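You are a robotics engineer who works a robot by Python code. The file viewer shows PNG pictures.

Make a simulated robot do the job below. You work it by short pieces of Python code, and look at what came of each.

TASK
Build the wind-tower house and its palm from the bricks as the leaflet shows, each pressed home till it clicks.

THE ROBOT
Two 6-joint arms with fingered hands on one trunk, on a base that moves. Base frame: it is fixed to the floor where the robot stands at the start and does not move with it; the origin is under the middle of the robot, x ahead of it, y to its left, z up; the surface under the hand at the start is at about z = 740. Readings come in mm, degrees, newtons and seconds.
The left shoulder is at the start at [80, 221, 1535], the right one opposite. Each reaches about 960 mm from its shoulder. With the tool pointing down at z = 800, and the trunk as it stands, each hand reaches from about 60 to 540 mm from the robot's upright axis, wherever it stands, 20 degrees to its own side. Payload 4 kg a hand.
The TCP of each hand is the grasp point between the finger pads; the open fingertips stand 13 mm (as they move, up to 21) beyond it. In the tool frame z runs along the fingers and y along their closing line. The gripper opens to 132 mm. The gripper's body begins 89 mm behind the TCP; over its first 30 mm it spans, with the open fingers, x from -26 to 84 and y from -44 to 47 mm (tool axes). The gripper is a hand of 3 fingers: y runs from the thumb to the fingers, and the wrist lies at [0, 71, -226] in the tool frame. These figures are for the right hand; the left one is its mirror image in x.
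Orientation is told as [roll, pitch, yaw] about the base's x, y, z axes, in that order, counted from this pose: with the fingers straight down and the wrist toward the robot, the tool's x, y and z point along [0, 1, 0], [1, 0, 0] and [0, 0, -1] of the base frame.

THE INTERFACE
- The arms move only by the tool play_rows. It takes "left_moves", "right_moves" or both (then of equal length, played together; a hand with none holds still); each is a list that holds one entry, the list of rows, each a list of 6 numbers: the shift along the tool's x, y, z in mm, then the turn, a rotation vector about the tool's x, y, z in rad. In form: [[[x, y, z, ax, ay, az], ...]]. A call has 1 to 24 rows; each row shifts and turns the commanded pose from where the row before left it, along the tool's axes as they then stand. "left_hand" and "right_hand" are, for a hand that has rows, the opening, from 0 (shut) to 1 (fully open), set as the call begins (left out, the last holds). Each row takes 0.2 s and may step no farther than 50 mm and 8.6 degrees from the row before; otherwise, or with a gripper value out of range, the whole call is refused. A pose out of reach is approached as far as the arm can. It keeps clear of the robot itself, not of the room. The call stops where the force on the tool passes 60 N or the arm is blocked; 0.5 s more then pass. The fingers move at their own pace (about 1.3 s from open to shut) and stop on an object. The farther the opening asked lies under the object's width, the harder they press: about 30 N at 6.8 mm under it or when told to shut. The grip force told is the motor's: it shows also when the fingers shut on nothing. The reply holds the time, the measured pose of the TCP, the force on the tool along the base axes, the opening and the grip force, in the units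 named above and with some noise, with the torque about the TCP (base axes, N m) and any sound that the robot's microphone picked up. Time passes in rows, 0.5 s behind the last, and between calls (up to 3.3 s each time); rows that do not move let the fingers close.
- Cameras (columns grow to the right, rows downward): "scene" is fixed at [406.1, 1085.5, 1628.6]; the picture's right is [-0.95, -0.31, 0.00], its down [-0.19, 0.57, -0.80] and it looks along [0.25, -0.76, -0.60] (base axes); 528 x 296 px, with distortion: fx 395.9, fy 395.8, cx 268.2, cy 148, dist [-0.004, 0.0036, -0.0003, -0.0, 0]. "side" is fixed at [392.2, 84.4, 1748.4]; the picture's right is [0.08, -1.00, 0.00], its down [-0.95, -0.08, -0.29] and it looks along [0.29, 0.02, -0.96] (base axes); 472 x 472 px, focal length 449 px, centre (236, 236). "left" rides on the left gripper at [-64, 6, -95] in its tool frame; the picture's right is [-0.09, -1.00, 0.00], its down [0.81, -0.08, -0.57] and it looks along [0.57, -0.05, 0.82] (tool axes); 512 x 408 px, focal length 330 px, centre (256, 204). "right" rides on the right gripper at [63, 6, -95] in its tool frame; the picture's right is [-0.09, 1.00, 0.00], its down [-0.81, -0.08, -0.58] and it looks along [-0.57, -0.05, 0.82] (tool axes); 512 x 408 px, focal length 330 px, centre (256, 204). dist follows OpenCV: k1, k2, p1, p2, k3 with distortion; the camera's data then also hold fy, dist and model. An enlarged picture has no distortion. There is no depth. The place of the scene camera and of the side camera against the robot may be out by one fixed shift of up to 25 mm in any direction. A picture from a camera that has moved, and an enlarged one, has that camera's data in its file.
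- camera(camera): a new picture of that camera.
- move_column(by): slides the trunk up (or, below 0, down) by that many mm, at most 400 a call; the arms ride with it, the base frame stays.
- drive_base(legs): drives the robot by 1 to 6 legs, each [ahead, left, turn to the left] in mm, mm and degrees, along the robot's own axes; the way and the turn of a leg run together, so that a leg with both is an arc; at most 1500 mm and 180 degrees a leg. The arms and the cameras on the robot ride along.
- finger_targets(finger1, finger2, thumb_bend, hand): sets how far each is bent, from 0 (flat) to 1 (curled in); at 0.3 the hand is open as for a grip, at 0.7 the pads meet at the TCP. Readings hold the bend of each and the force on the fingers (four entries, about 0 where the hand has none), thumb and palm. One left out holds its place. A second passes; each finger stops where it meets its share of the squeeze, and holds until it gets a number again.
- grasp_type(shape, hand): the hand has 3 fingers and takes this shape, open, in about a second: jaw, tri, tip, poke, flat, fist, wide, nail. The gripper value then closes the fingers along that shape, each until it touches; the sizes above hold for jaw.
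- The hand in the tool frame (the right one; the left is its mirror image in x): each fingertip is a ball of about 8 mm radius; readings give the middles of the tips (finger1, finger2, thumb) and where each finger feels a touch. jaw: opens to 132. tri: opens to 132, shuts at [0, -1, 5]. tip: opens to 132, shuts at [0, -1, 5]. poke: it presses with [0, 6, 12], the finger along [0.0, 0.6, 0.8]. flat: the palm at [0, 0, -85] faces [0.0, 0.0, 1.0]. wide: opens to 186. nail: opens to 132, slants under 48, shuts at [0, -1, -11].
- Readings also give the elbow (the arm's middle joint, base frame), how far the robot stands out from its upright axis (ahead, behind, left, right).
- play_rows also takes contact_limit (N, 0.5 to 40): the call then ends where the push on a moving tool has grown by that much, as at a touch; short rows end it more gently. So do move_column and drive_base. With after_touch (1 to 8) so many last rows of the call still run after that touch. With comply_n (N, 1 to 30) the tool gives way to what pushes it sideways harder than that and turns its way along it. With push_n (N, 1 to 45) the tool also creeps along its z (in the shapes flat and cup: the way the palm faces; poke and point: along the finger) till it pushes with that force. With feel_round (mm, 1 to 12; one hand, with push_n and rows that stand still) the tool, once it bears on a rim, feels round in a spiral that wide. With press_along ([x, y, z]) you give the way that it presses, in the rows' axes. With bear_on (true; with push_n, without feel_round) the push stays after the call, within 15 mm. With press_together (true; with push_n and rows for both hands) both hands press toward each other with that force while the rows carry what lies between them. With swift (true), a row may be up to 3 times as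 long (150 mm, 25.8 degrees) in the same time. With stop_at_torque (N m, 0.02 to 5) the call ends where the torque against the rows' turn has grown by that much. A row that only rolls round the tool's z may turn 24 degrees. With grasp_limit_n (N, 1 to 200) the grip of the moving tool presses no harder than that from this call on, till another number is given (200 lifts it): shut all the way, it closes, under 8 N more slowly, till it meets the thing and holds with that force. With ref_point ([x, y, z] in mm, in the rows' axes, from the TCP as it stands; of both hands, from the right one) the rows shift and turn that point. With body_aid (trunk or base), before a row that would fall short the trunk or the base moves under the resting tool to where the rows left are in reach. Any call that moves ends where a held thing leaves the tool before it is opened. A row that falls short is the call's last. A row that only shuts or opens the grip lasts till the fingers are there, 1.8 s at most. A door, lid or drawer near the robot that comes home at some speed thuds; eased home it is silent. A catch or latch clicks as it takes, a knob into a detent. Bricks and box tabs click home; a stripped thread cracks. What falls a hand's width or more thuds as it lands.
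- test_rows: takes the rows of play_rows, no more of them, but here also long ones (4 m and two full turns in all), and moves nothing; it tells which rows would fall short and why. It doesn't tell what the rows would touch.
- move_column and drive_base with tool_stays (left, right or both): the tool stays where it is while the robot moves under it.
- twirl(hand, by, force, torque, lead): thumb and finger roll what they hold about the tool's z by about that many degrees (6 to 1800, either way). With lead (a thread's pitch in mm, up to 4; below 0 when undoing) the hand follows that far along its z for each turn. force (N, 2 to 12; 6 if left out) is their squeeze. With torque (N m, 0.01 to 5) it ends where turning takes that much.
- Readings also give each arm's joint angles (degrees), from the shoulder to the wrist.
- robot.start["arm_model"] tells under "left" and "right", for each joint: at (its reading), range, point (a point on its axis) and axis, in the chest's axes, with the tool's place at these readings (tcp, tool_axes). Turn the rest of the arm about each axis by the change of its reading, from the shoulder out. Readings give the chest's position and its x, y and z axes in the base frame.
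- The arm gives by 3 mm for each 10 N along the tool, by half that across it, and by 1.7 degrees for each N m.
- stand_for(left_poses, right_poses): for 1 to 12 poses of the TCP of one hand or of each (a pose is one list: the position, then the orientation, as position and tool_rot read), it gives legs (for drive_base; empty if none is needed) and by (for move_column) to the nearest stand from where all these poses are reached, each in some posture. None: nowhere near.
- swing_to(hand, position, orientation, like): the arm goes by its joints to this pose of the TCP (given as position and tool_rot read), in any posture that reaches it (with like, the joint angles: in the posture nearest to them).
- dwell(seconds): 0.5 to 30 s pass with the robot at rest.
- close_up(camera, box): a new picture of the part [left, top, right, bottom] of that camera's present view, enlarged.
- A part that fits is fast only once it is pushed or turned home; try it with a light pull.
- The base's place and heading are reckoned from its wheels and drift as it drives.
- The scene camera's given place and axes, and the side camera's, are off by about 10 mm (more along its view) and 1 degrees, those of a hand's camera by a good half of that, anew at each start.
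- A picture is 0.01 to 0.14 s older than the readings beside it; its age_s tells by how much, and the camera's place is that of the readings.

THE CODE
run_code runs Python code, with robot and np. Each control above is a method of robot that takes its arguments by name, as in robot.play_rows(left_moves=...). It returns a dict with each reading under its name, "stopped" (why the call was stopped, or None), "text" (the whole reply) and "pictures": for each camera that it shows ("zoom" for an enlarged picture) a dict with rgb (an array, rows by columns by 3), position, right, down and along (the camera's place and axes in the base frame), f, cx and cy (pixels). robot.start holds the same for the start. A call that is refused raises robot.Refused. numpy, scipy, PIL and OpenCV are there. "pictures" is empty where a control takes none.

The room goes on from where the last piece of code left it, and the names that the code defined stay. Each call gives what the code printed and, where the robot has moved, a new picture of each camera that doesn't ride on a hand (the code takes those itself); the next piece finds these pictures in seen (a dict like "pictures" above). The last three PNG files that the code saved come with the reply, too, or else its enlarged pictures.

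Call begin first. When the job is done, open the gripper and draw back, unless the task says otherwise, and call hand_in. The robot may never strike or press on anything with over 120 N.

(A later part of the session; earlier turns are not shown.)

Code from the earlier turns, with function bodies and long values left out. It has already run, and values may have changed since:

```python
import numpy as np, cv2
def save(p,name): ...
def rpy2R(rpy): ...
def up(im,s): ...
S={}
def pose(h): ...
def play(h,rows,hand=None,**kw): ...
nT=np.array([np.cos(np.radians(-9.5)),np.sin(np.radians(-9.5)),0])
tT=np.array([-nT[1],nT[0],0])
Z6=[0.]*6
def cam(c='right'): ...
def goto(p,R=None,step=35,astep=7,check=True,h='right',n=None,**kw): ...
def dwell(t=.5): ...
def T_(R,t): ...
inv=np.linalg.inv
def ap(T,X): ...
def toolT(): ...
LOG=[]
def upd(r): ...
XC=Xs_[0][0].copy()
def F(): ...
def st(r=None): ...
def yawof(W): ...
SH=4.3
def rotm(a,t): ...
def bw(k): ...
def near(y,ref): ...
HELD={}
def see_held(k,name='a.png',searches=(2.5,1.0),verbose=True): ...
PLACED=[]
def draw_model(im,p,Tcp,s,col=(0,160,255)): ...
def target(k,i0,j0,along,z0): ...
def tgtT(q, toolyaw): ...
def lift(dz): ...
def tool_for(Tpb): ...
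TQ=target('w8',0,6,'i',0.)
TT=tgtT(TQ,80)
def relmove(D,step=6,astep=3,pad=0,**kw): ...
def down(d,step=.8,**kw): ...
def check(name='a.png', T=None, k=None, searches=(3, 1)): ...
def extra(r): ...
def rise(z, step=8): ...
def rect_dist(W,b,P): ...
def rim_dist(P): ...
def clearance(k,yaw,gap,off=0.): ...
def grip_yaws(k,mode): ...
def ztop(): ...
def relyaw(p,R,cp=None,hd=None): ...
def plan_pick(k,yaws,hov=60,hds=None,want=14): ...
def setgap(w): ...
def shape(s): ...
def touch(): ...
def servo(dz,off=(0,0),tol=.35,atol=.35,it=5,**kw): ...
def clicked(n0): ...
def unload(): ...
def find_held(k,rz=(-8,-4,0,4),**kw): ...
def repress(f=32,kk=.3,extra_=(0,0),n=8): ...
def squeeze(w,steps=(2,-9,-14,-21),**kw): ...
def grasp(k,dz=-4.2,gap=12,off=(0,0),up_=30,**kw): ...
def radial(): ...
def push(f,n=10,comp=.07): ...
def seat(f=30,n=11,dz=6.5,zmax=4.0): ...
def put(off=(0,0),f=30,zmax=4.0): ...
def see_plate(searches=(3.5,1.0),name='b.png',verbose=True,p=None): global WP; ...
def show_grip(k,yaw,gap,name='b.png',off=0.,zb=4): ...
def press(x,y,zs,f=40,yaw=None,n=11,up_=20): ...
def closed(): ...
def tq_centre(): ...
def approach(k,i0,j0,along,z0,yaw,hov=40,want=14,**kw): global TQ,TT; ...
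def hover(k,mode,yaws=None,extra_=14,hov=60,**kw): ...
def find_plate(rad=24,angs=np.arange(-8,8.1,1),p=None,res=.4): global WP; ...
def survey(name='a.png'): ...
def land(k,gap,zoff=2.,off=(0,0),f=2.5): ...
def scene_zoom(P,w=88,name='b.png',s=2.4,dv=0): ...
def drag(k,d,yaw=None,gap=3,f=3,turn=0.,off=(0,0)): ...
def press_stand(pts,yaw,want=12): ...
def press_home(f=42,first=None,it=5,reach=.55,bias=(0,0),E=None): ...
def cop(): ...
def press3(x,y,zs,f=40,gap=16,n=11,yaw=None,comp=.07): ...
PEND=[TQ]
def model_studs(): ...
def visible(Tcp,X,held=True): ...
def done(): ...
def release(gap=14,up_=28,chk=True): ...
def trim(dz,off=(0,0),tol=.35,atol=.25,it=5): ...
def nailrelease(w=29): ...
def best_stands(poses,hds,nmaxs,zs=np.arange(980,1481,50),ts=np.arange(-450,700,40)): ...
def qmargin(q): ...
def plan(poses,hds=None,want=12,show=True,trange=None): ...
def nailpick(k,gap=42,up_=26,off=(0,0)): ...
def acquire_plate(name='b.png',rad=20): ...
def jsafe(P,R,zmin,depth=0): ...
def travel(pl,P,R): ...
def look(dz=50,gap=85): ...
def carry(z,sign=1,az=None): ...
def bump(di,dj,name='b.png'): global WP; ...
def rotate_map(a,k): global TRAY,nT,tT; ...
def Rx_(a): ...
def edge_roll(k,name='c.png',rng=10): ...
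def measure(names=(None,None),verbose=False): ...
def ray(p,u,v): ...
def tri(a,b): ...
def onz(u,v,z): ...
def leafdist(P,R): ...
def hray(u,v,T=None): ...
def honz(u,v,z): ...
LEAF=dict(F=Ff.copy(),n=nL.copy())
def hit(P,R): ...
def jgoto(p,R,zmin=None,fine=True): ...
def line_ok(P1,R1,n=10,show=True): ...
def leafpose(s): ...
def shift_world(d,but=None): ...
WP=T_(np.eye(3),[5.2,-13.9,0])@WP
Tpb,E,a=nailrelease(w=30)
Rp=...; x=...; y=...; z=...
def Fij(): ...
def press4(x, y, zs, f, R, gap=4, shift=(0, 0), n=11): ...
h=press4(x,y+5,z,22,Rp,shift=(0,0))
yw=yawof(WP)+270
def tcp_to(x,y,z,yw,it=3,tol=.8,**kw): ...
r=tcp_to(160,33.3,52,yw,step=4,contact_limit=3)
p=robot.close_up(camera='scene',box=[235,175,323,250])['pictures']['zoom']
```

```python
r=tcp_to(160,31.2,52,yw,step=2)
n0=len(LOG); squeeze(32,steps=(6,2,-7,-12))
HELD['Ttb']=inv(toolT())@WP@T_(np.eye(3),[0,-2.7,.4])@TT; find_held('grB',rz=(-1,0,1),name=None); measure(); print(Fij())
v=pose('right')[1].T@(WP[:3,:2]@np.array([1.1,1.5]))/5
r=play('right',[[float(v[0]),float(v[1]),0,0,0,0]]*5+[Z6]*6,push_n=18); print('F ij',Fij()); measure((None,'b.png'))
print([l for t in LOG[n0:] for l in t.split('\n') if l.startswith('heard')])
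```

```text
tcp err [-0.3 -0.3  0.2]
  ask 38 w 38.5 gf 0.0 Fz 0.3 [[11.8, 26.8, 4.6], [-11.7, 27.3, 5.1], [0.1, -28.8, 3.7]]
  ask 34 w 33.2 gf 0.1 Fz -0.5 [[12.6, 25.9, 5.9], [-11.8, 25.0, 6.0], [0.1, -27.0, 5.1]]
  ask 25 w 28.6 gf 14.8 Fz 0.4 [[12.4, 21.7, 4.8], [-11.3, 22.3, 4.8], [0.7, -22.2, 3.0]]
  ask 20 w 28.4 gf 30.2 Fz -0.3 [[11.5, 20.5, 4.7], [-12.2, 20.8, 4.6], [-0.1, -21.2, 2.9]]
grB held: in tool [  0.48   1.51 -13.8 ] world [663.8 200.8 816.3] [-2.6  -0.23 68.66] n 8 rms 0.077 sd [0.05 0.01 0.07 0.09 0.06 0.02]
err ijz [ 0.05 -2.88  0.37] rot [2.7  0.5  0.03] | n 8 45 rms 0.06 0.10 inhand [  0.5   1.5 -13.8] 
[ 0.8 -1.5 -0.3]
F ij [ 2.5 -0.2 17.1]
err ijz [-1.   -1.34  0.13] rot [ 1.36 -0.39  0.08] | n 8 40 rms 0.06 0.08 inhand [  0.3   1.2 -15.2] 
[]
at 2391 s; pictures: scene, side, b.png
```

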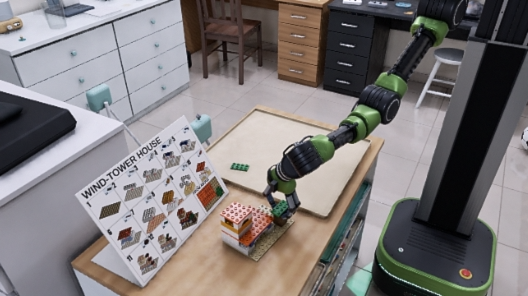

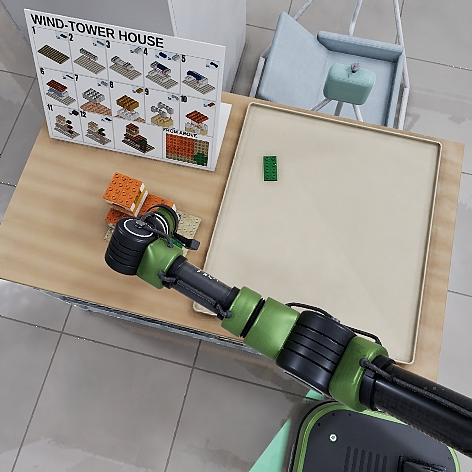

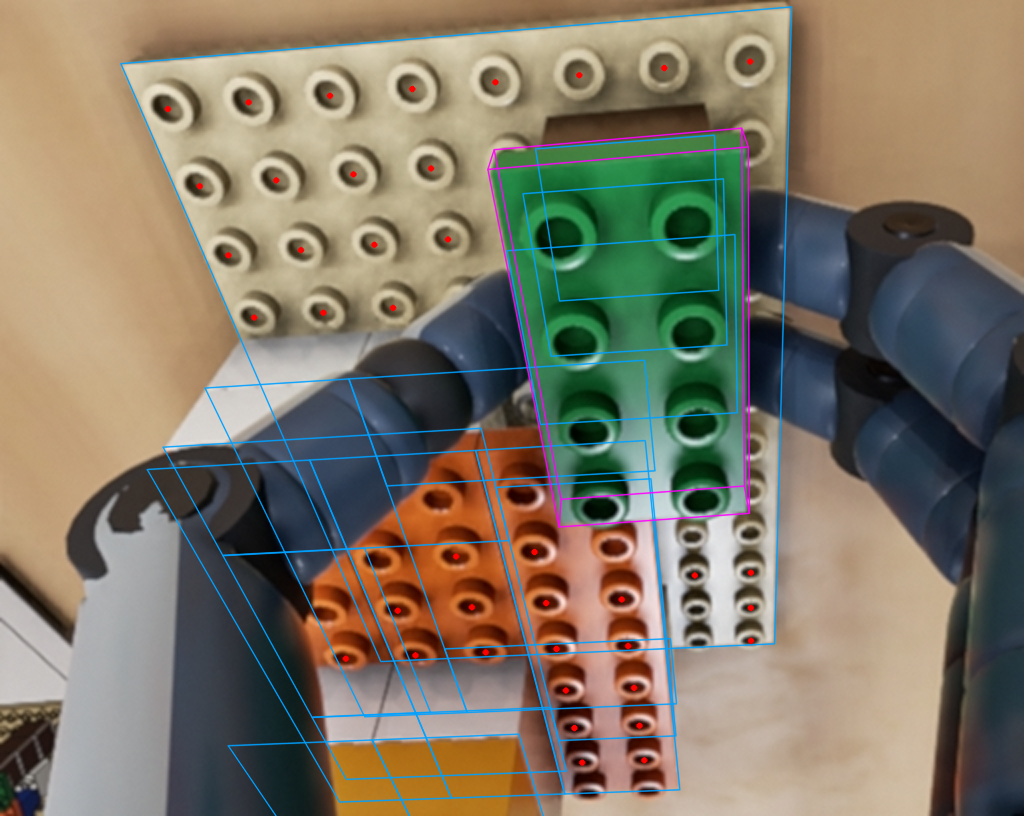

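```python
def upright(f=18,it=5,tol=.3,g=.9):
    n0=len(LOG)
    for i in range(it):
        Tpb,E,a=measure(); print('   F ij',Fij())
        if np.hypot(*E[:2])<tol: break
        h_=TT[2,3]+SH; rv=np.array([E[1],-E[0],0])/h_*g
        sh=-E[:2]*g*(h_+HELD['Ttb'][2,3])/h_
        R=pose('right')[1]; v=R.T@(WP[:3,:2]@sh)/3; w=R.T@(WP[:3,:3]@rv)/3
        r=play('right',[[float(v[0]),float(v[1]),0,*map(float,w)]]*3+[Z6]*3,push_n=f)
    return [l for t in LOG[n0:] for l in t.split('\n') if l.startswith('heard')]
print(upright())
```

```text
err ijz [-0.95 -1.35  0.18] rot [ 1.39 -0.43  0.07] | n 8 40 rms 0.06 0.08 inhand [  0.3   1.2 -15.2] 
   F ij [ 2.5 -0.2 17.1]
  >> heard: click
err ijz [-0.27 -0.45 -0.22] rot [0.59 0.17 0.06] | n 8 40 rms 0.06 0.11 inhand [  0.3   1.3 -15.3] 
   F ij [ 1.9 -0.8 17.7]
err ijz [-0.28 -0.38 -0.27] rot [0.52 0.17 0.07] | n 8 41 rms 0.05 0.11 inhand [  0.1   1.4 -15.3] 
   F ij [-0.4  0.3 19. ]
err ijz [-0.27 -0.35 -0.26] rot [0.48 0.17 0.07] | n 8 42 rms 0.05 0.11 inhand [  0.1   1.6 -15.3] 
   F ij [ 1.8 -1.9 17.8]
err ijz [-0.27 -0.33 -0.2 ] rot [0.48 0.14 0.05] | n 8 40 rms 0.06 0.10 inhand [ -0.1   1.7 -15.4] 
   F ij [ 0.7 -1.5 17.4]
['heard: click']
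at 2398 s; pictures: scene, side, 2687_zoom.png, 2689_zoom.png, 2690_zoom.png
```

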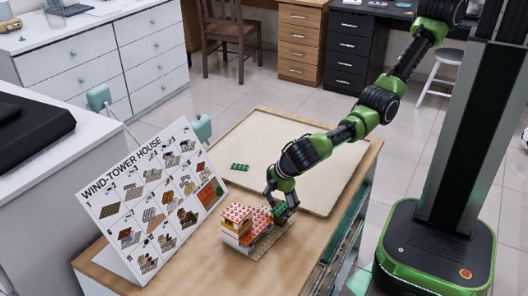

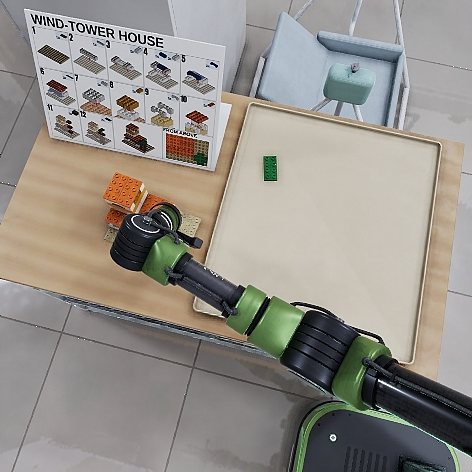

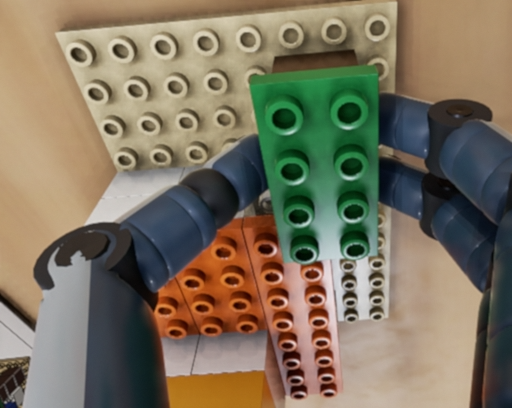

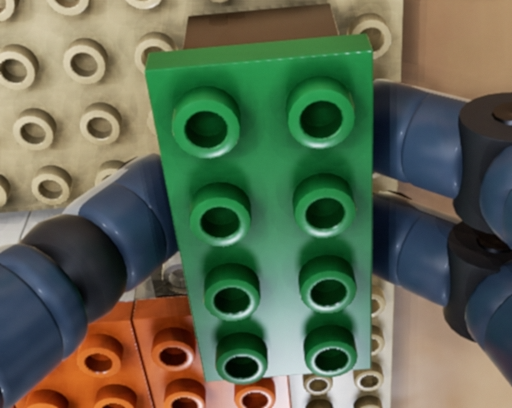

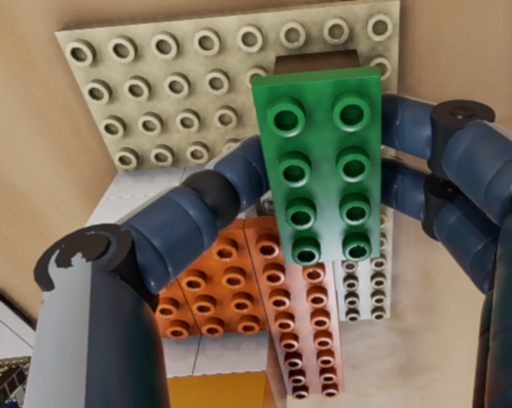

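```python
n0=len(LOG); HELD['w']=32
release(gap=14,up_=40)
print([l for t in LOG[n0:] for l in t.split('\n') if l.startswith('heard')])
goto(pose('right')[0]+[0,0,12],yawof(WP)+270,check=False); see_plate(name=None); check()
p=robot.close_up(camera='scene',box=[235,190,323,250])['pictures']['zoom']; save(up(p['rgb'],2),'b.png')
```

```text
CHECK grB ijz [-0.11 -0.34 -0.15] rot [0.44 0.15 0.02] | n 8 48 rms 0.03 0.11 plate [693.3 358.6 749.3] -110.91
[]
plate [693.6 360.4 749.8] [  -0.11   -0.12 -111.12] n 54 / 63 rms 0.105 sd [0.02 0.02 0.03 0.01 0.02 0.01]
CHECK grB ijz [ 0.02 -0.33 -0.09] rot [0.46 0.09 0.03] | n 8 52 rms 0.02 0.10 plate [693.6 360.4 749.8] -111.12
at 2405 s; pictures: scene, side, a.png, b.png
```

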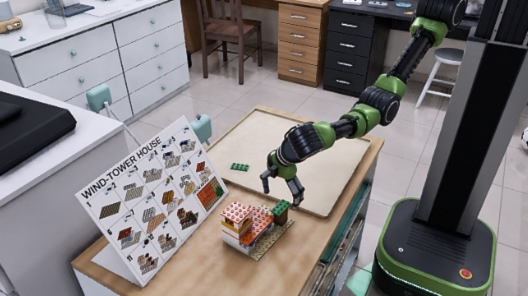

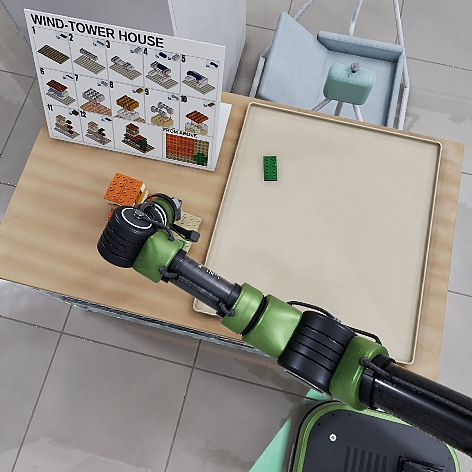

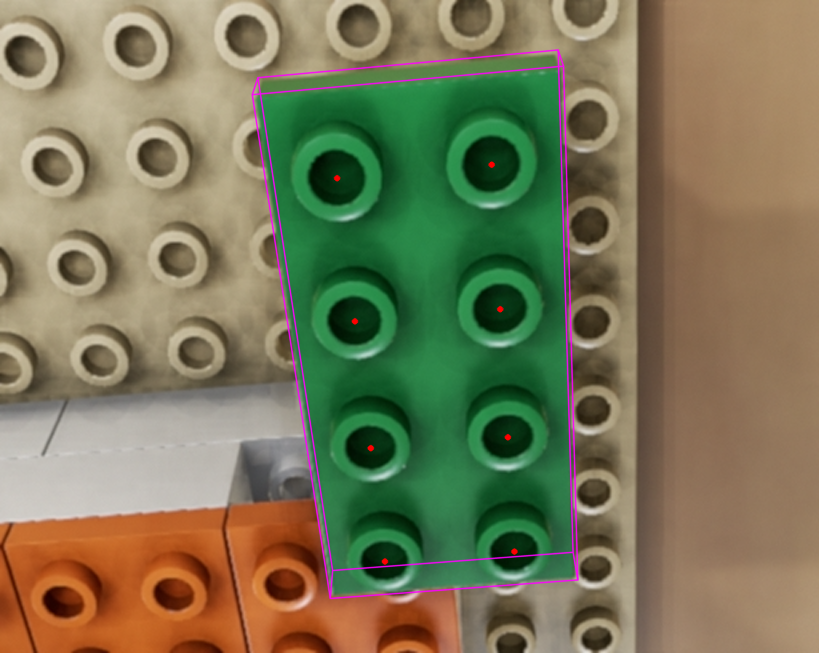

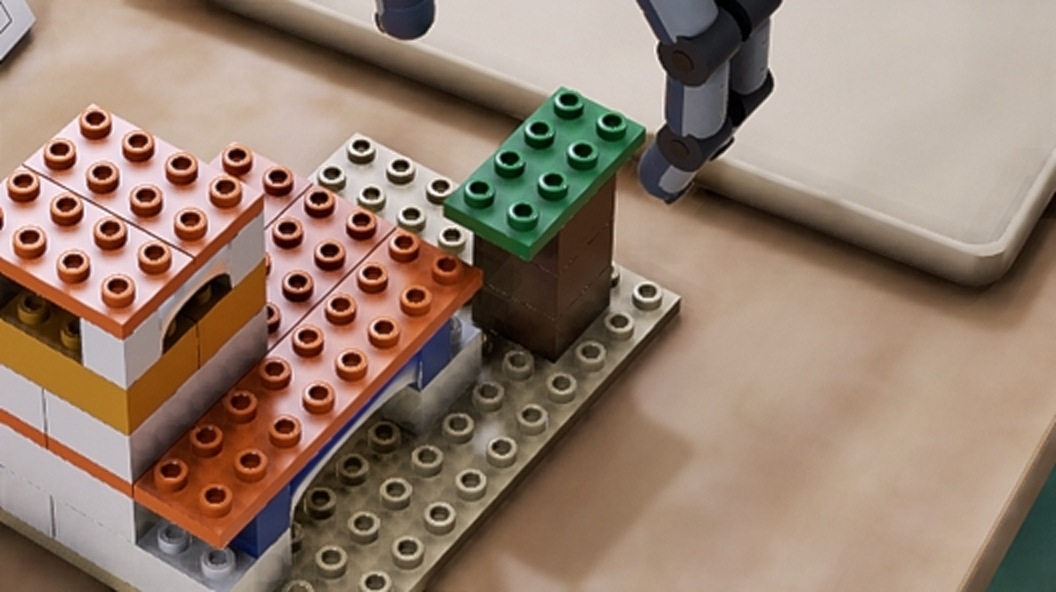

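```python
done()
def ftip(): return np.mean(np.array(S['right_fingertips'],float)[:2],0)*[0,1,0]
def cop2():
    c=WP[:3,:3].T@(cop()-pose('right')[1]@ftip()); return c[:2].round(1)
def press2(x,y,zs,fs=(6,12,17),yaw=None,gap=40,comp=.07,roll=0.):
    shape('jaw'); setgap(gap); yaw=yawof(WP)+270 if yaw is None else yaw; R=rpy2R([0,0,yaw])@rotm([0,1,0],np.radians(roll))
    ft_=np.array([0,gap/2+8.3,5.]); P=ap(WP,[x,y,zs+20])-R@ft_; r=goto(P+[0,0,6],R,step=12,check=False)
    for i in range(5):
        ft=see_plate(name=None,verbose=False); e=ap(inv(XC@ft['T']),ft_)[:2]-[x,y]
        if np.hypot(*e)<.7: break
        r=goto(pose('right')[0]-WP[:3,:2]@e,R,check=False)
    n0=len(LOG); r=down(24,step=1.2,contact_limit=2); p0=pose('right')[0]; print('touch, aim err',e.round(1),'z',round(p0[2]-WP[2,3]-zs,1))
    for f in fs:
        Fl=np.array(S['right_wrist_force'],float)*[1,1,0]; m=np.linalg.norm(Fl)
        d=-radial()*comp*(f-max(F()[2],0))+(Fl*.13 if m>1.5 else 0)
        v=pose('right')[1].T@d/3
        r=play('right',[[float(v[0]),float(v[1]),0,0,0,0]]*3+[Z6]*4,push_n=f)
        print(f,'F ij',Fij(),'CoP',cop2(),'moved',(WP[:3,:3].T@(pose('right')[0]-p0)).round(1),S['right_fingertips'][:2],S['right_finger forces'][:2])
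        if np.hypot(*Fij()[:2])>4.5: print('too much sideways'); break
    v=pose('right')[1].T@(radial()*comp*F()[2])/3
    r=play('right',[[float(v[0]),float(v[1]),0,0,0,0]]*3+[Z6]*2,push_n=2); rise(P[2]+12)
    return [l for t in LOG[n0:] for l in t.split('\n') if l.startswith('heard')]
PLACED.pop(); PEND[:]=[TQ]
h=press2(160,32.5,64.); print(h); look()
```

```text
placed ['w8', 'w4', 'w6', 'w5', 'blue', 'w3', 'barch', 'or8C', 'or8B', 'or8A', 'w1', 'w2', 'yelA', 'yelB', 'archA', 'archB', 'or4A', 'or4B', 'brownC', 'brownB', 'brownA', 'grB']
touch, aim err [ 0.4 -0.2] z 12.8
6 F ij [ 0.1 -0.4  6.1] CoP [4.6 2.7] moved [ 0.2  0.5 -1.8] [[12.3, 28.3, 4.6], [-12.3, 27.8, 5.3]] [2.9, 3.1]
12 F ij [ 2.  -0.4 15.1] CoP [-0.5  2.5] moved [ 0.   0.5 -1.5] [[12.2, 28.2, 6.4], [-11.5, 27.4, 6.0]] [8.5, 6.7]
17 F ij [-0.8  0.3 18.2] CoP [ 0.4 -0.3] moved [ 0.2  0.5 -2.3] [[11.6, 28.5, 5.6], [-12.9, 28.1, 5.3]] [10.4, 8.7]
[]
find_plate 0.5100527 (np.float64(0.0), np.float64(0.0), np.float64(0.8))
CHECK grB ijz [-0.01 -0.23 -0.18] rot [0.37 0.12 0.02] | n 8 65 rms 0.03 0.15 plate [694.  359.8 749. ] -111.01
at 2422 s; pictures: scene, side, a.png
```

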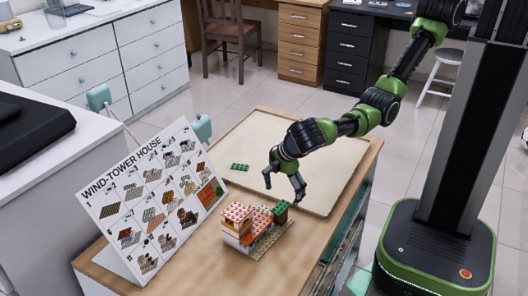

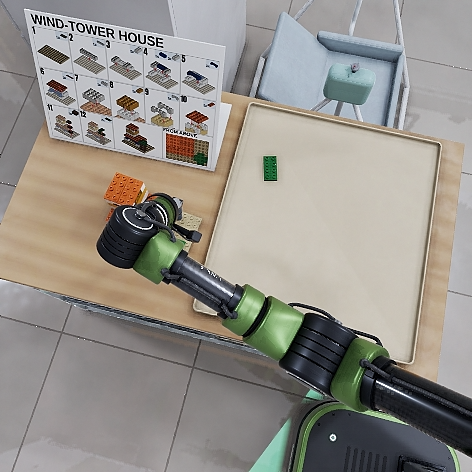

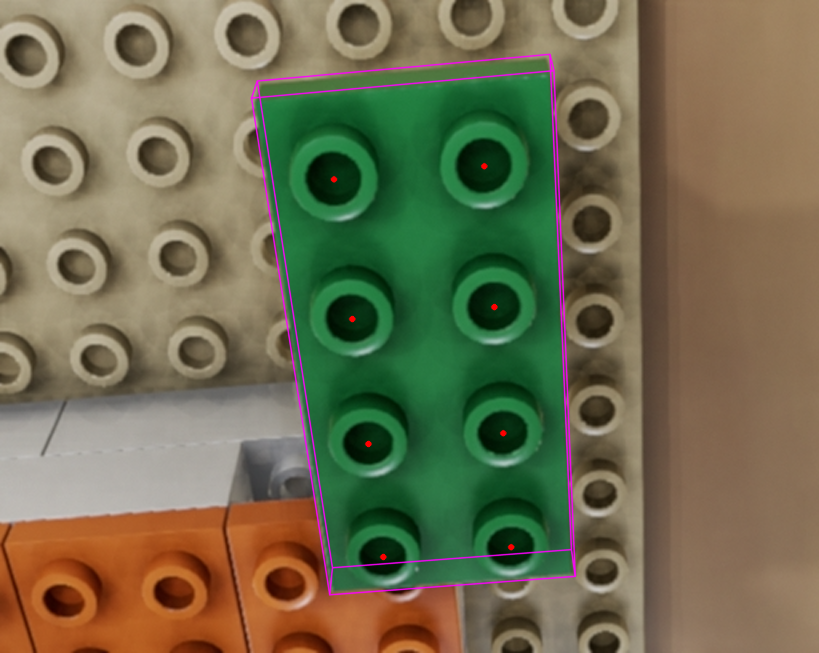

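```python
done()
c=bw('grA')[:3,3]; print(c.round(),yawof(bw('grA')),c@nT,c@tT,LEAF['F']@nT,LEAF['F']@tT)
for yy in grip_yaws('grA','across')+[150]:
    print(round(yy),[np.round(hit(c+[0,0,dz],rpy2R([0,0,yy]))) for dz in (-11,30,60,160)])
y,pl=plan_pick('grA',grip_yaws('grA','across'))
```

```text
placed ['w8', 'w4', 'w6', 'w5', 'blue', 'w3', 'barch', 'or8C', 'or8B', 'or8A', 'w1', 'w2', 'yelA', 'yelB', 'archA', 'archB', 'or4A', 'or4B', 'brownC', 'brownB', 'brownA', 'grB']
[879. -11. 755.] 2.9241168572223013 860.225891981318 179.27445093665736 830.7318753943908 305.15468002678455
-87 [array([ 56., 210.]), array([ 61., 210.]), array([ 65., 210.]), array([ 90., 223.])]
93 [array([ 51., 172.]), array([ 61., 193.]), array([ 65., 210.]), array([ 90., 223.])]
150 [array([ 81., 188.]), array([ 87., 202.]), array([ 94., 206.]), array([122., 229.])]
 yaw -87 margin 16.4 n 118 t -333 hd 76.2 zc 1180
 yaw 93 margin 15.1 n 9 t 70 hd 76.2 zc 1280
at 2422 s; pictures: none, as the robot has not moved
```

```python
y=hover('grA','across',yaws=[93]); print(y,clearance('grA',y,44),hit(*pose('right')),S['right_elbow'])
```

```text
yaw 93 margin 15.2 n 9 t 70 hd 76.2 zc 1280
pos [877.0, -8.3, 812.9] [0.0, 0.0, 93.0] F [0.1, -0.2, -0.8] T [0.0, 0.03, 0.01] w 85.1 gf 0.1 
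grA seen [870.1 -27.6 755.1] [ 0.03 -0.02  0.51] n 8 rms 0.034 score 0.39
drift [ -8.5 -16.4   0.2] SOFF [-23.4 -75.4   0. ]
93 (46.53205493678697, 'rim') (np.float64(44.26540108771734), np.float64(194.81076372516713)) [529.1, 79.4, 1016.9]
at 2440 s; pictures: scene, side, a.png
```

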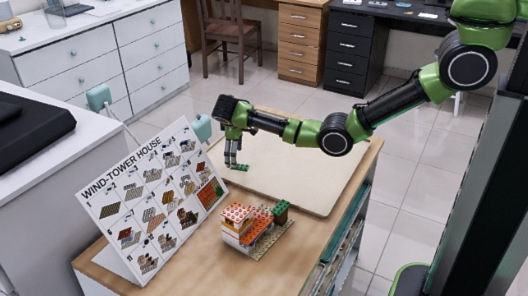

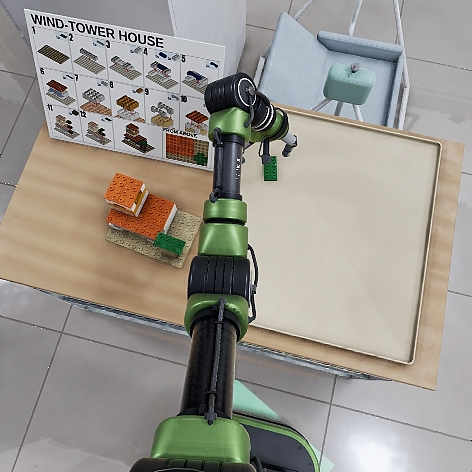

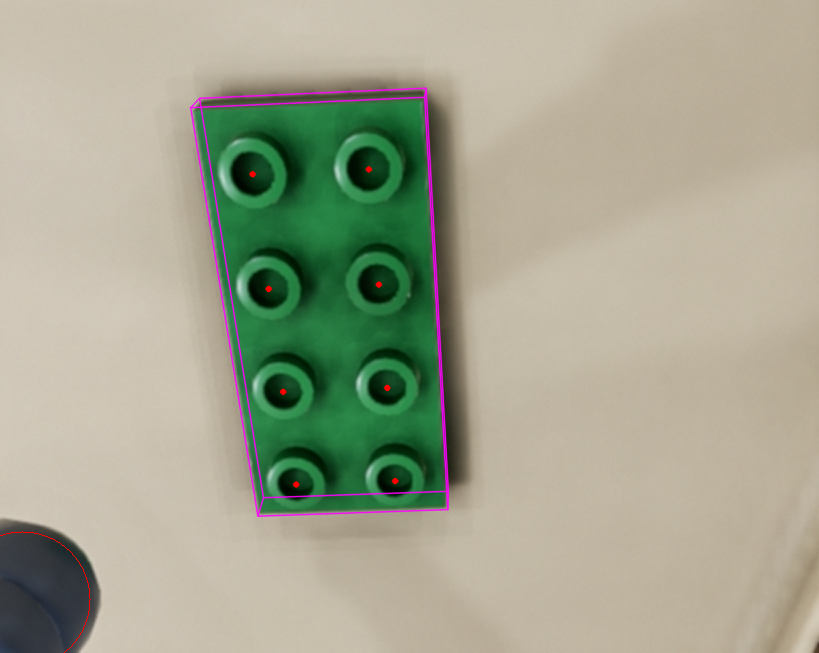

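```python
WP=T_(np.eye(3),[3,13,0])@WP
nailpick('grA',gap=42)
upd(robot.dwell(seconds=1.5)); see_held('grA'); st(); print(S['right_finger forces'])
P,R=pose('right'); P1=P-nT*130-tT*20+[0,0,110]; o=line_ok(P1,R)
if HELD['Ttb'][2,3]<-6.3 and o[:,0].min()>1: r=goto(P1,step=15); see_held('grA')
```

```text
grA seen [870.7 -28.3 756.7] [0.   0.05 0.4 ] n 8 rms 0.023 score 0.69
grA seen [871.5 -28.8 754.5] [0.03 0.02 0.51] n 8 rms 0.027 score 0.64
pos [872.1, -26.6, 744.5] [-0.2, 0.1, 90.3] F [-0.1, -0.9, 1.3] T [-0.04, -0.02, 0.0] w 42.3 gf 0.0 stopped in row 11 (right hand): the force on the tool changed by as much as was asked; the commanded pose now lies on the row's line, as far along as the tool got
grA seen [871.7 -28.  755.8] [0.03 0.01 0.49] n 8 rms 0.039 score 0.68
landed [  0.4  -1.5 -11.3] [[12.3, 28.4, -10.5], [-11.5, 29.1, -11.0], [0.2, -29.9, -11.9]] [0.1, 0.0, 0.1, 0.0, 0.8, 0.1]
pos [872.1, -26.2, 744.0] [-0.2, 0.1, 90.3] F [-0.4, -0.7, 3.6] T [-0.03, -0.01, -0.03] w 26.4 gf 4.8 None
grA held: in tool [  0.4   -1.48 -11.77] world [871.7 -27.7 755.8] [-0.03 -0.01  0.66] n 8 rms 0.054 sd [0.05 0.01 0.07 0.09 0.06 0.02]
pos [871.1, -26.2, 768.2] [-0.2, 0.0, 90.3] F [0.6, -0.7, 0.2] T [0.01, -0.02, 0.0] w 21.9 gf 5.1 None
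[[12.2, 18.3, -10.9], [-11.9, 18.9, -10.7], [0.2, -19.3, -12.6]] [2.0, 1.3, 0.0, 0.0, 3.3, 0.0] [[9.9, 12.8, -3.4], [-12.9, 12.6, -3.2], [1.9, -19.0, -3.5]]
grA held: in tool [ 0.15 -2.78 -7.27] world [870.9 -29.  775.5] [ 0.33 -0.11  0.71] n 8 rms 0.055 sd [0.05 0.01 0.08 0.1  0.07 0.02]
grA held: in tool [ 0.14 -2.77 -7.24] world [871.1 -29.1 775.5] [0.18 0.04 0.8 ] n 8 rms 0.075 sd [0.05 0.01 0.08 0.1  0.07 0.02]
pos [871.2, -26.3, 768.3] [-0.2, 0.0, 90.4] F [-0.1, 0.1, 0.0] T [0.03, -0.02, -0.03] w 22.1 gf 4.5 
[2.0, 1.3, 0.1, 0.0, 3.4, 0.0]
margin 1 q7 -116..-95 leaflet 56 house 146 lowest z 749
grA held: in tool [-0.02 -2.81 -7.08] world [740.9 -21.3 885.7] [ 0.21 -0.01  0.8 ] n 8 rms 0.105 sd [0.05 0.01 0.07 0.09 0.07 0.02]
at 2459 s; pictures: scene, side, a.png
```

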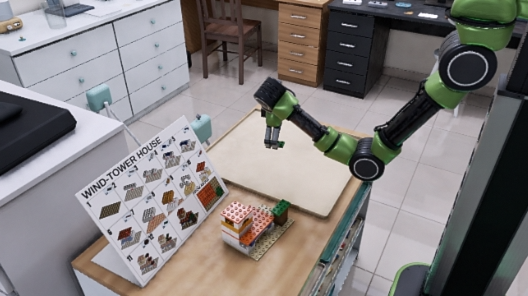

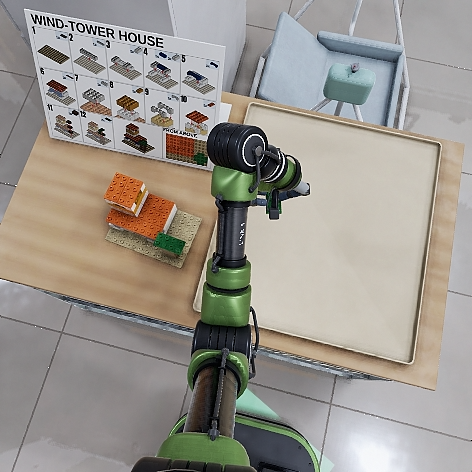

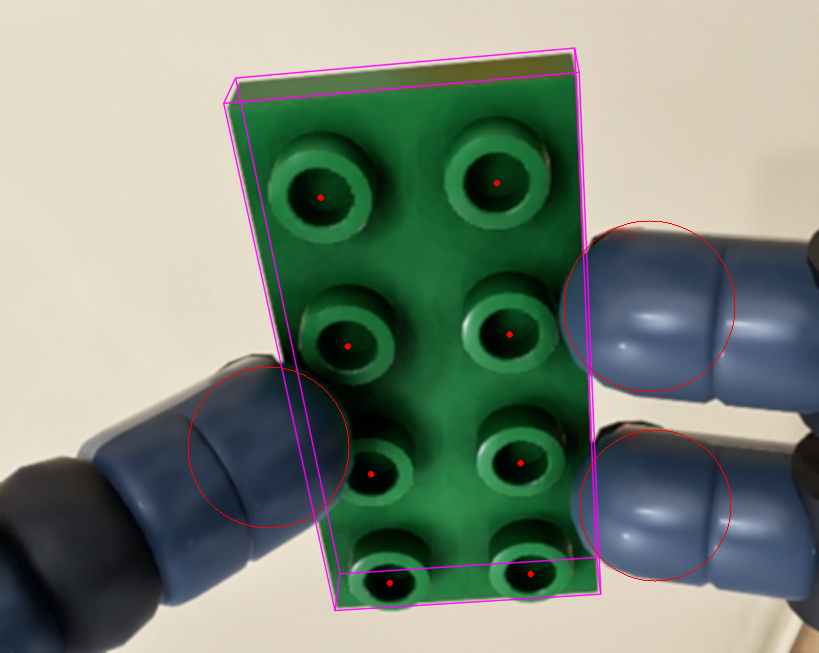

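```python
approach('grA',9,0,'j',64.0,yawof(WP)+180,hov=38)
measure(); print(S['right_elbow'],hit(*pose('right')))
```

```text
plan margin 14.7 n -46 t 190 hd 76.2 zc 1530 | now n 10 t 75 zc 1279
pos [663.0, 196.9, 849.6] [-0.2, 0.3, 68.3] F [0.1, -0.6, -0.2] T [-0.02, -0.02, -0.03] w 21.9 gf 4.6 None
grA held: in tool [-0.04 -2.79 -7.14] world [662.  194.3 856.8] [ -0.02   0.05 -21.33] n 8 rms 0.052 sd [0.05 0.01 0.08 0.1  0.07 0.02]
find_plate 0.560157 (np.float64(0.0), np.float64(-5.6000000000000005), np.float64(6.0))
plate [695.4 358.9 751.6] [  -0.08    0.12 -111.29] n 29 / 30 rms 0.052 sd [0.01 0.02 0.03 0.03 0.02 0.01]
plate shift [6.4 2.4 2.6]
err ijz [ 5.26 -3.54 35.12] rot [-0.   -0.13 -0.04] | n 8 29 rms 0.08 0.07 inhand [-0.  -2.8 -7.2] 
[359.9, 234.0, 1179.4] (np.float64(227.80652299770216), np.float64(14.916690689911889))
at 2475 s; pictures: scene, side, b.png
```

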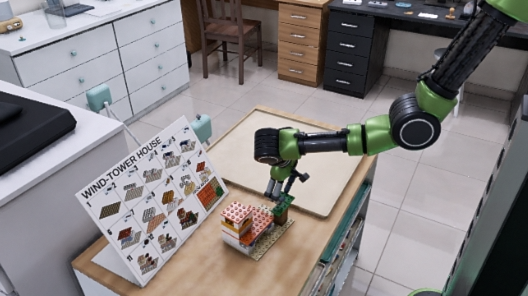

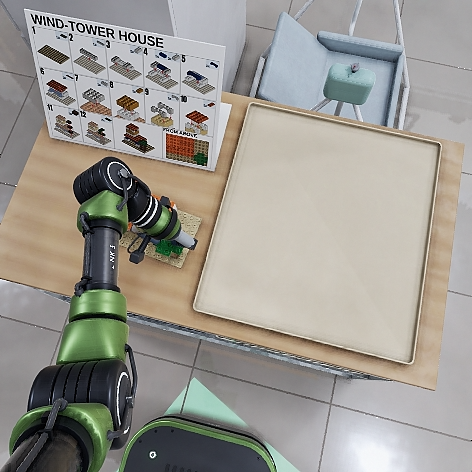

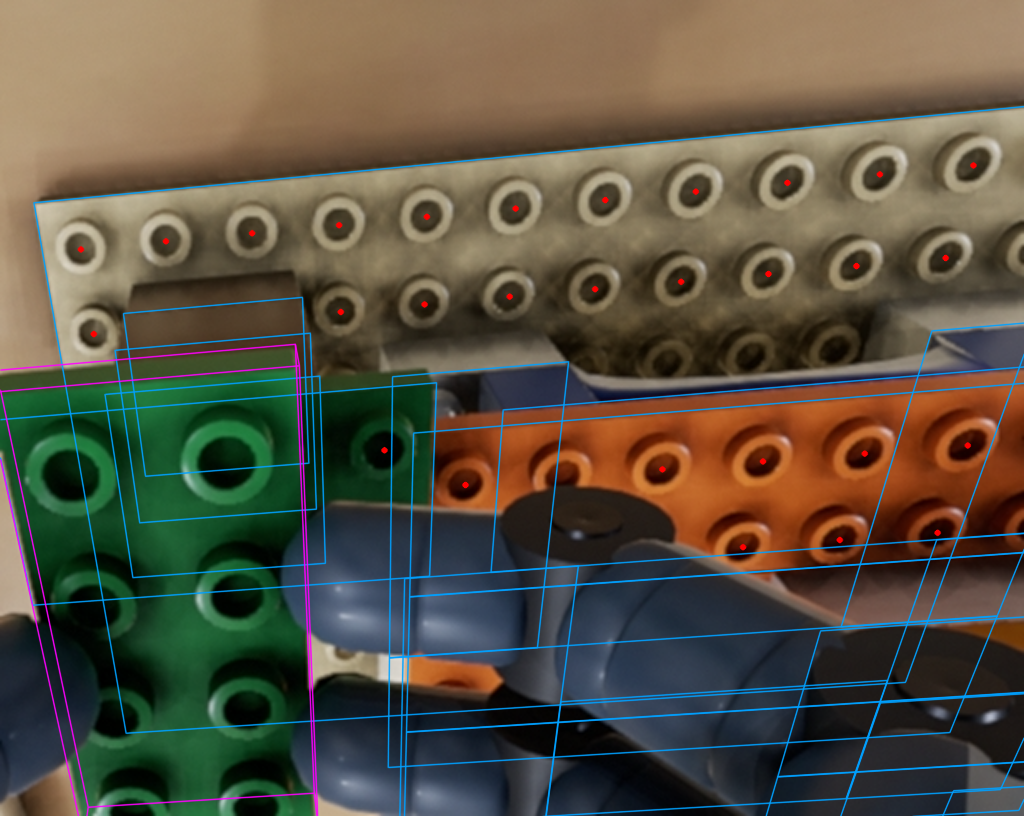

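```python
servo(18,off=(0,-.2),tol=1,it=2); servo(6.5,off=(0,-.2),tol=.4,atol=.35,it=7)
Tpb,E,a=measure()
if np.hypot(*(E[:2]-[0,-.2]))<.65:
    r=down(5.5,step=.6,contact_limit=1.5); st(r); Tpb,E,a=measure((None,'b.png'))
```

```text
err ijz [ 5.26 -3.54 35.13] rot [-0.01 -0.13 -0.04] | n 8 29 rms 0.08 0.07 inhand [-0.  -2.8 -7.2] 
err ijz [ 0.28  0.26 19.39] rot [ 0.04 -0.09 -0.05] | n 8 23 rms 0.08 0.08 inhand [-0.  -2.8 -7.1] 
err ijz [ 0.13  0.09 18.5 ] rot [ 0.07 -0.09 -0.05] | n 8 22 rms 0.08 0.06 inhand [-0.  -2.8 -7.1] 
err ijz [ 0.11  0.07 18.52] rot [ 0.07 -0.08 -0.05] | n 8 22 rms 0.09 0.07 inhand [-0.  -2.8 -7.1] 
err ijz [-0.3   0.14  5.97] rot [-0.15 -0.1  -0.02] | n 8 19 rms 0.08 0.05 inhand [-0.  -2.8 -7.2] 
err ijz [ 0.24 -0.76  6.48] rot [0.08 0.59 0.46] | n 8 20 rms 0.08 0.05 inhand [-0.  -2.8 -7.2] 
err ijz [-0.14  0.16  6.61] rot [-0.16 -0.23 -0.04] | n 8 20 rms 0.07 0.05 inhand [-0.  -2.8 -7.2] 
err ijz [-0.1   0.34  6.61] rot [-0.3  -0.23 -0.03] | n 8 20 rms 0.07 0.06 inhand [-0.  -2.8 -7.2] 
pos [667.7, 201.7, 817.3] [-0.1, 0.4, 68.2] F [0.0, -0.6, -1.1] T [0.0, 0.02, 0.0] w 21.9 gf 4.3 stopped in row 10 (right hand): the force on the tool changed by as much as was asked; the commanded pose now lies on the row's line, as far along as the tool got
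err ijz [-0.07 -0.15  3.36] rot [0.53 0.03 0.  ] | n 8 20 rms 0.08 0.10 inhand [ 0.  -2.9 -7.4]
at 2483 s; pictures: scene, side, b.png
```

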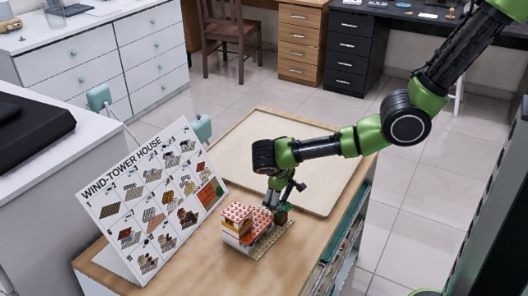

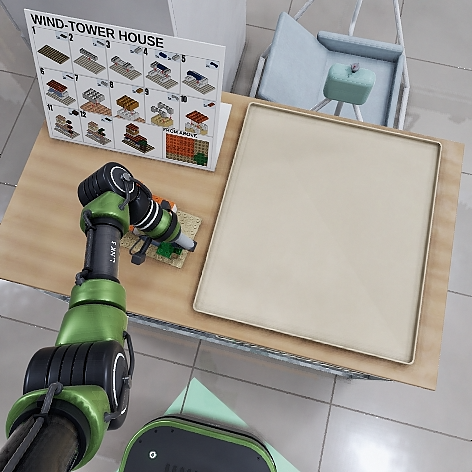

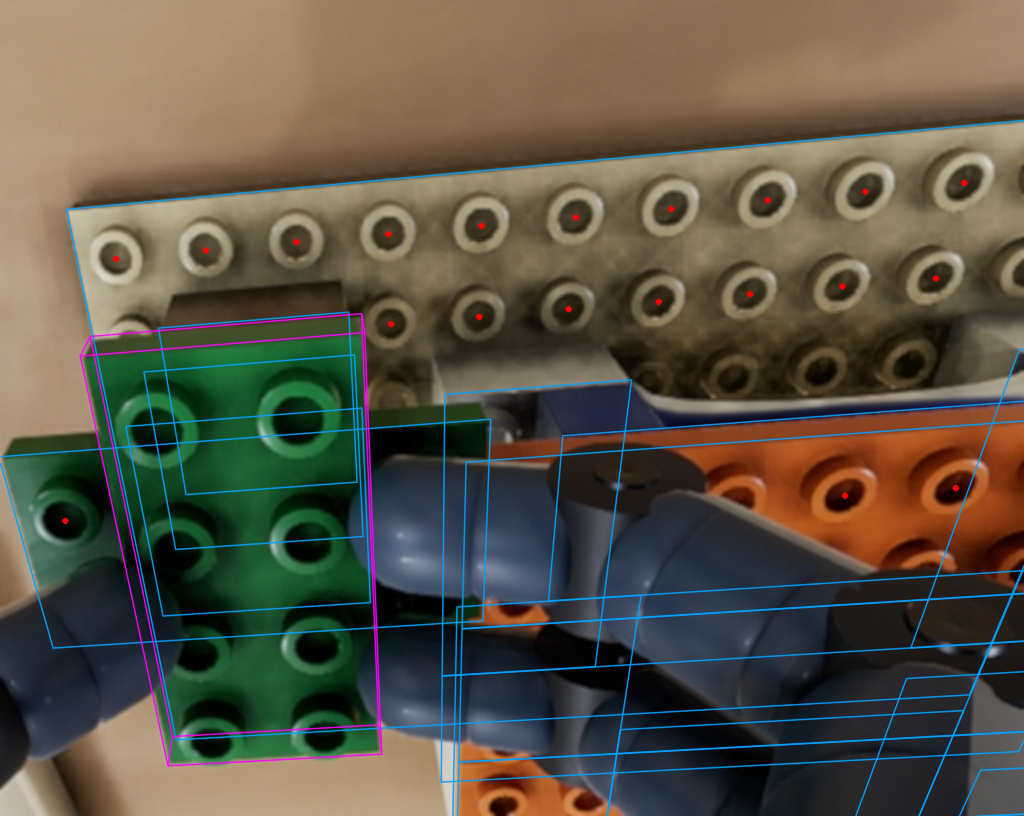

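```python
Tpb,E,a=nailrelease(w=27.5)
if E[2]<4.1 and np.hypot(*E[:2])<.7:
    x,y,z=tq_centre(); print(x,y,z)
    h=press2(x,y,z+3.4,fs=(5,11,17),yaw=yawof(WP)+180); print(h); look()
```

```text
pos [667.8, 201.8, 817.6] [-0.2, 0.4, 68.2] F [-0.7, -0.1, 0.0] T [0.0, -0.01, 0.0] w 27.3 gf 0.1 None
pos [665.6, 201.8, 823.4] [-0.1, 0.5, 68.2] F [-0.2, 0.5, 0.4] T [-0.02, 0.02, -0.02] w 27.3 gf 0.1 None
CHECK grA ijz [ 0.  -0.2  3.2] rot [ 0.64 -0.05  0.  ] | n 8 39 rms 0.03 0.06 plate [695.4 360.1 750.6] -111.52
160 32 70.4
touch, aim err [ 0.  -0.3] z 12.3
5 F ij [ 1.5 -0.5  5.2] CoP [ 0.8 -1.7] moved [-0.3 -0.1 -1.2] [[11.8, 28.3, 5.1], [-12.3, 28.5, 4.9]] [2.8, 2.7]
11 F ij [ 0.6 -0.5  9.9] CoP [0.3 0.9] moved [-0.5  0.1 -3.6] [[11.8, 28.3, 5.1], [-12.3, 28.5, 4.9]] [5.1, 6.4]
  >> heard: click
17 F ij [ 2.7 -0.2 16.4] CoP [-3.1  1.1] moved [ 1.   0.2 -6.4] [[12.5, 26.7, 4.5], [-11.5, 27.3, 5.4]] [8.2, 9.9]
['heard: click']
find_plate 0.6411278 (np.float64(0.0), np.float64(-2.0), np.float64(-1.2000000000000002))
CHECK grA ijz [-0.34 -0.06 -0.04] rot [ 0.26 -0.16  0.06] | n 8 45 rms 0.03 0.08 plate [695.8 362.5 749.4] -111.68
at 2509 s; pictures: scene, side, a.png
```

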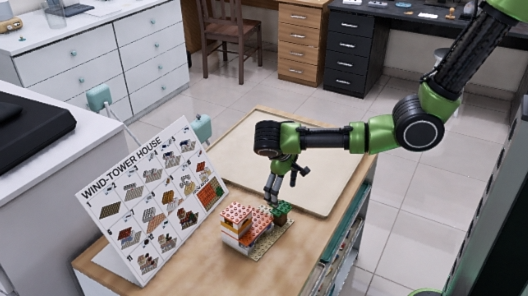

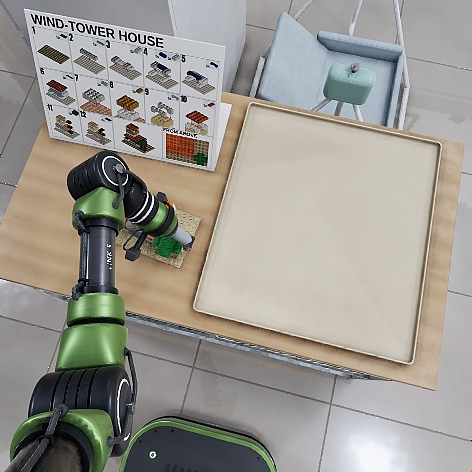

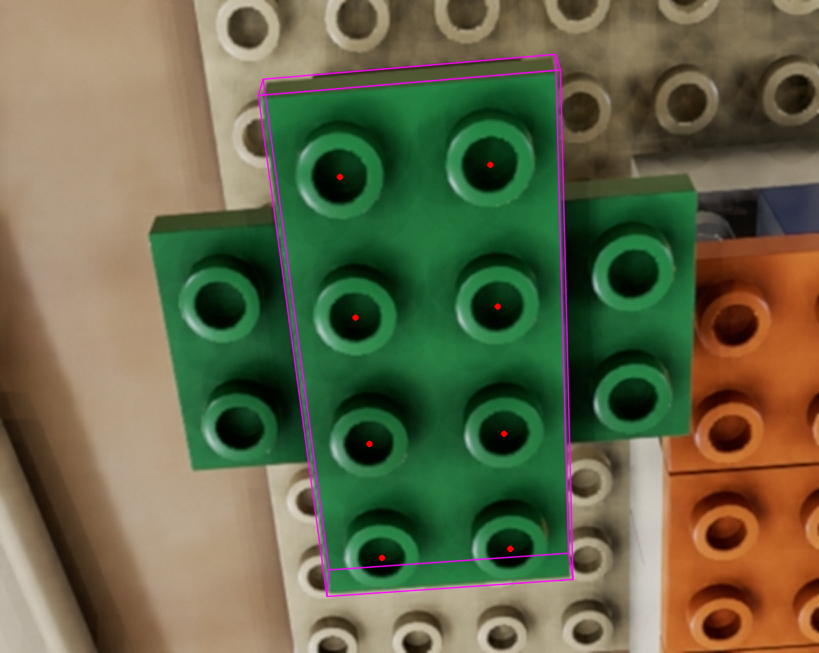

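```python
done()
setgap(110)
P1=ap(WP,[92,40,175]); o=line_ok(P1,rpy2R([0,0,yawof(WP)+180]))
goto(pose('right')[0]+[0,0,50],check=False); goto(P1,yawof(WP)+180,step=20); dwell()
acquire_plate(name=None,rad=6); survey('c.png')
p=cam(); save(up(p['rgb'],2),'b.png')
hs=[l[7:] for t in LOG for l in t.split('\n') if l.startswith('heard')]; print(len(PLACED),hs)
```

```text
placed ['w8', 'w4', 'w6', 'w5', 'blue', 'w3', 'barch', 'or8C', 'or8B', 'or8A', 'w1', 'w2', 'yelA', 'yelB', 'archA', 'archB', 'or4A', 'or4B', 'brownC', 'brownB', 'brownA', 'grB', 'grA']
margin 3 q7 -64..-62 leaflet 241 house 31 lowest z 851
find_plate 0.6168364 (np.float64(0.0), np.float64(-0.8), np.float64(1.2000000000000002))
plate [697.2 362.9 749.9] [  -0.09    0.14 -111.72] n 84 / 84 rms 0.083 sd [0.01 0.01 0.02 0.01 0.01 0.01]
plate shift [1.3 0.4 0.5]
base n 26 rms 0.037 [0.01 0.02 0.08 0.06 0.05 0.01] | all n 84 rms 0.086
  or8C    ijz [ 0.01  0.2  -0.12] rot [ 0.43 -0.04 -0.03] n 8 sd z 0.17
  or8B    ijz [-0.02  0.14 -0.12] rot [ 0.16 -0.07 -0.03] n 8 sd z 0.13
  or8A    ijz [ 0.04 -0.03  0.18] rot [-0.15  0.21  0.07] n 16 sd z 0.05
  or4A    ijz [-0.01 -0.11  0.37] rot [-0.06  0.01 -0.  ] n 8 sd z 0.20
  or4B    ijz [-0.05 -0.05  0.24] rot [ 0.11 -0.02 -0.01] n 6 sd z 0.21
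  grB     ijz [-0.27 -0.05  0.02] rot [ 0.09 -0.22 -0.06] n 4 sd z 0.22
  grA     ijz [-0.32 -0.08 -0.01] rot [ 0.27 -0.25  0.06] n 8 sd z 0.14
23 ['click', 'click', 'click', 'click', 'click', 'click', 'click, pop, pop, pop, pop, click, click, click', 'click', 'click, pop', 'pop', 'click', 'click', 'click', 'click', 'click', 'click', 'click', 'click', 'click', 'click', 'click', 'click', 'click', 'click', 'click', 'pop', 'click', 'click']
at 2513 s; pictures: scene, side, c.png, b.png
```

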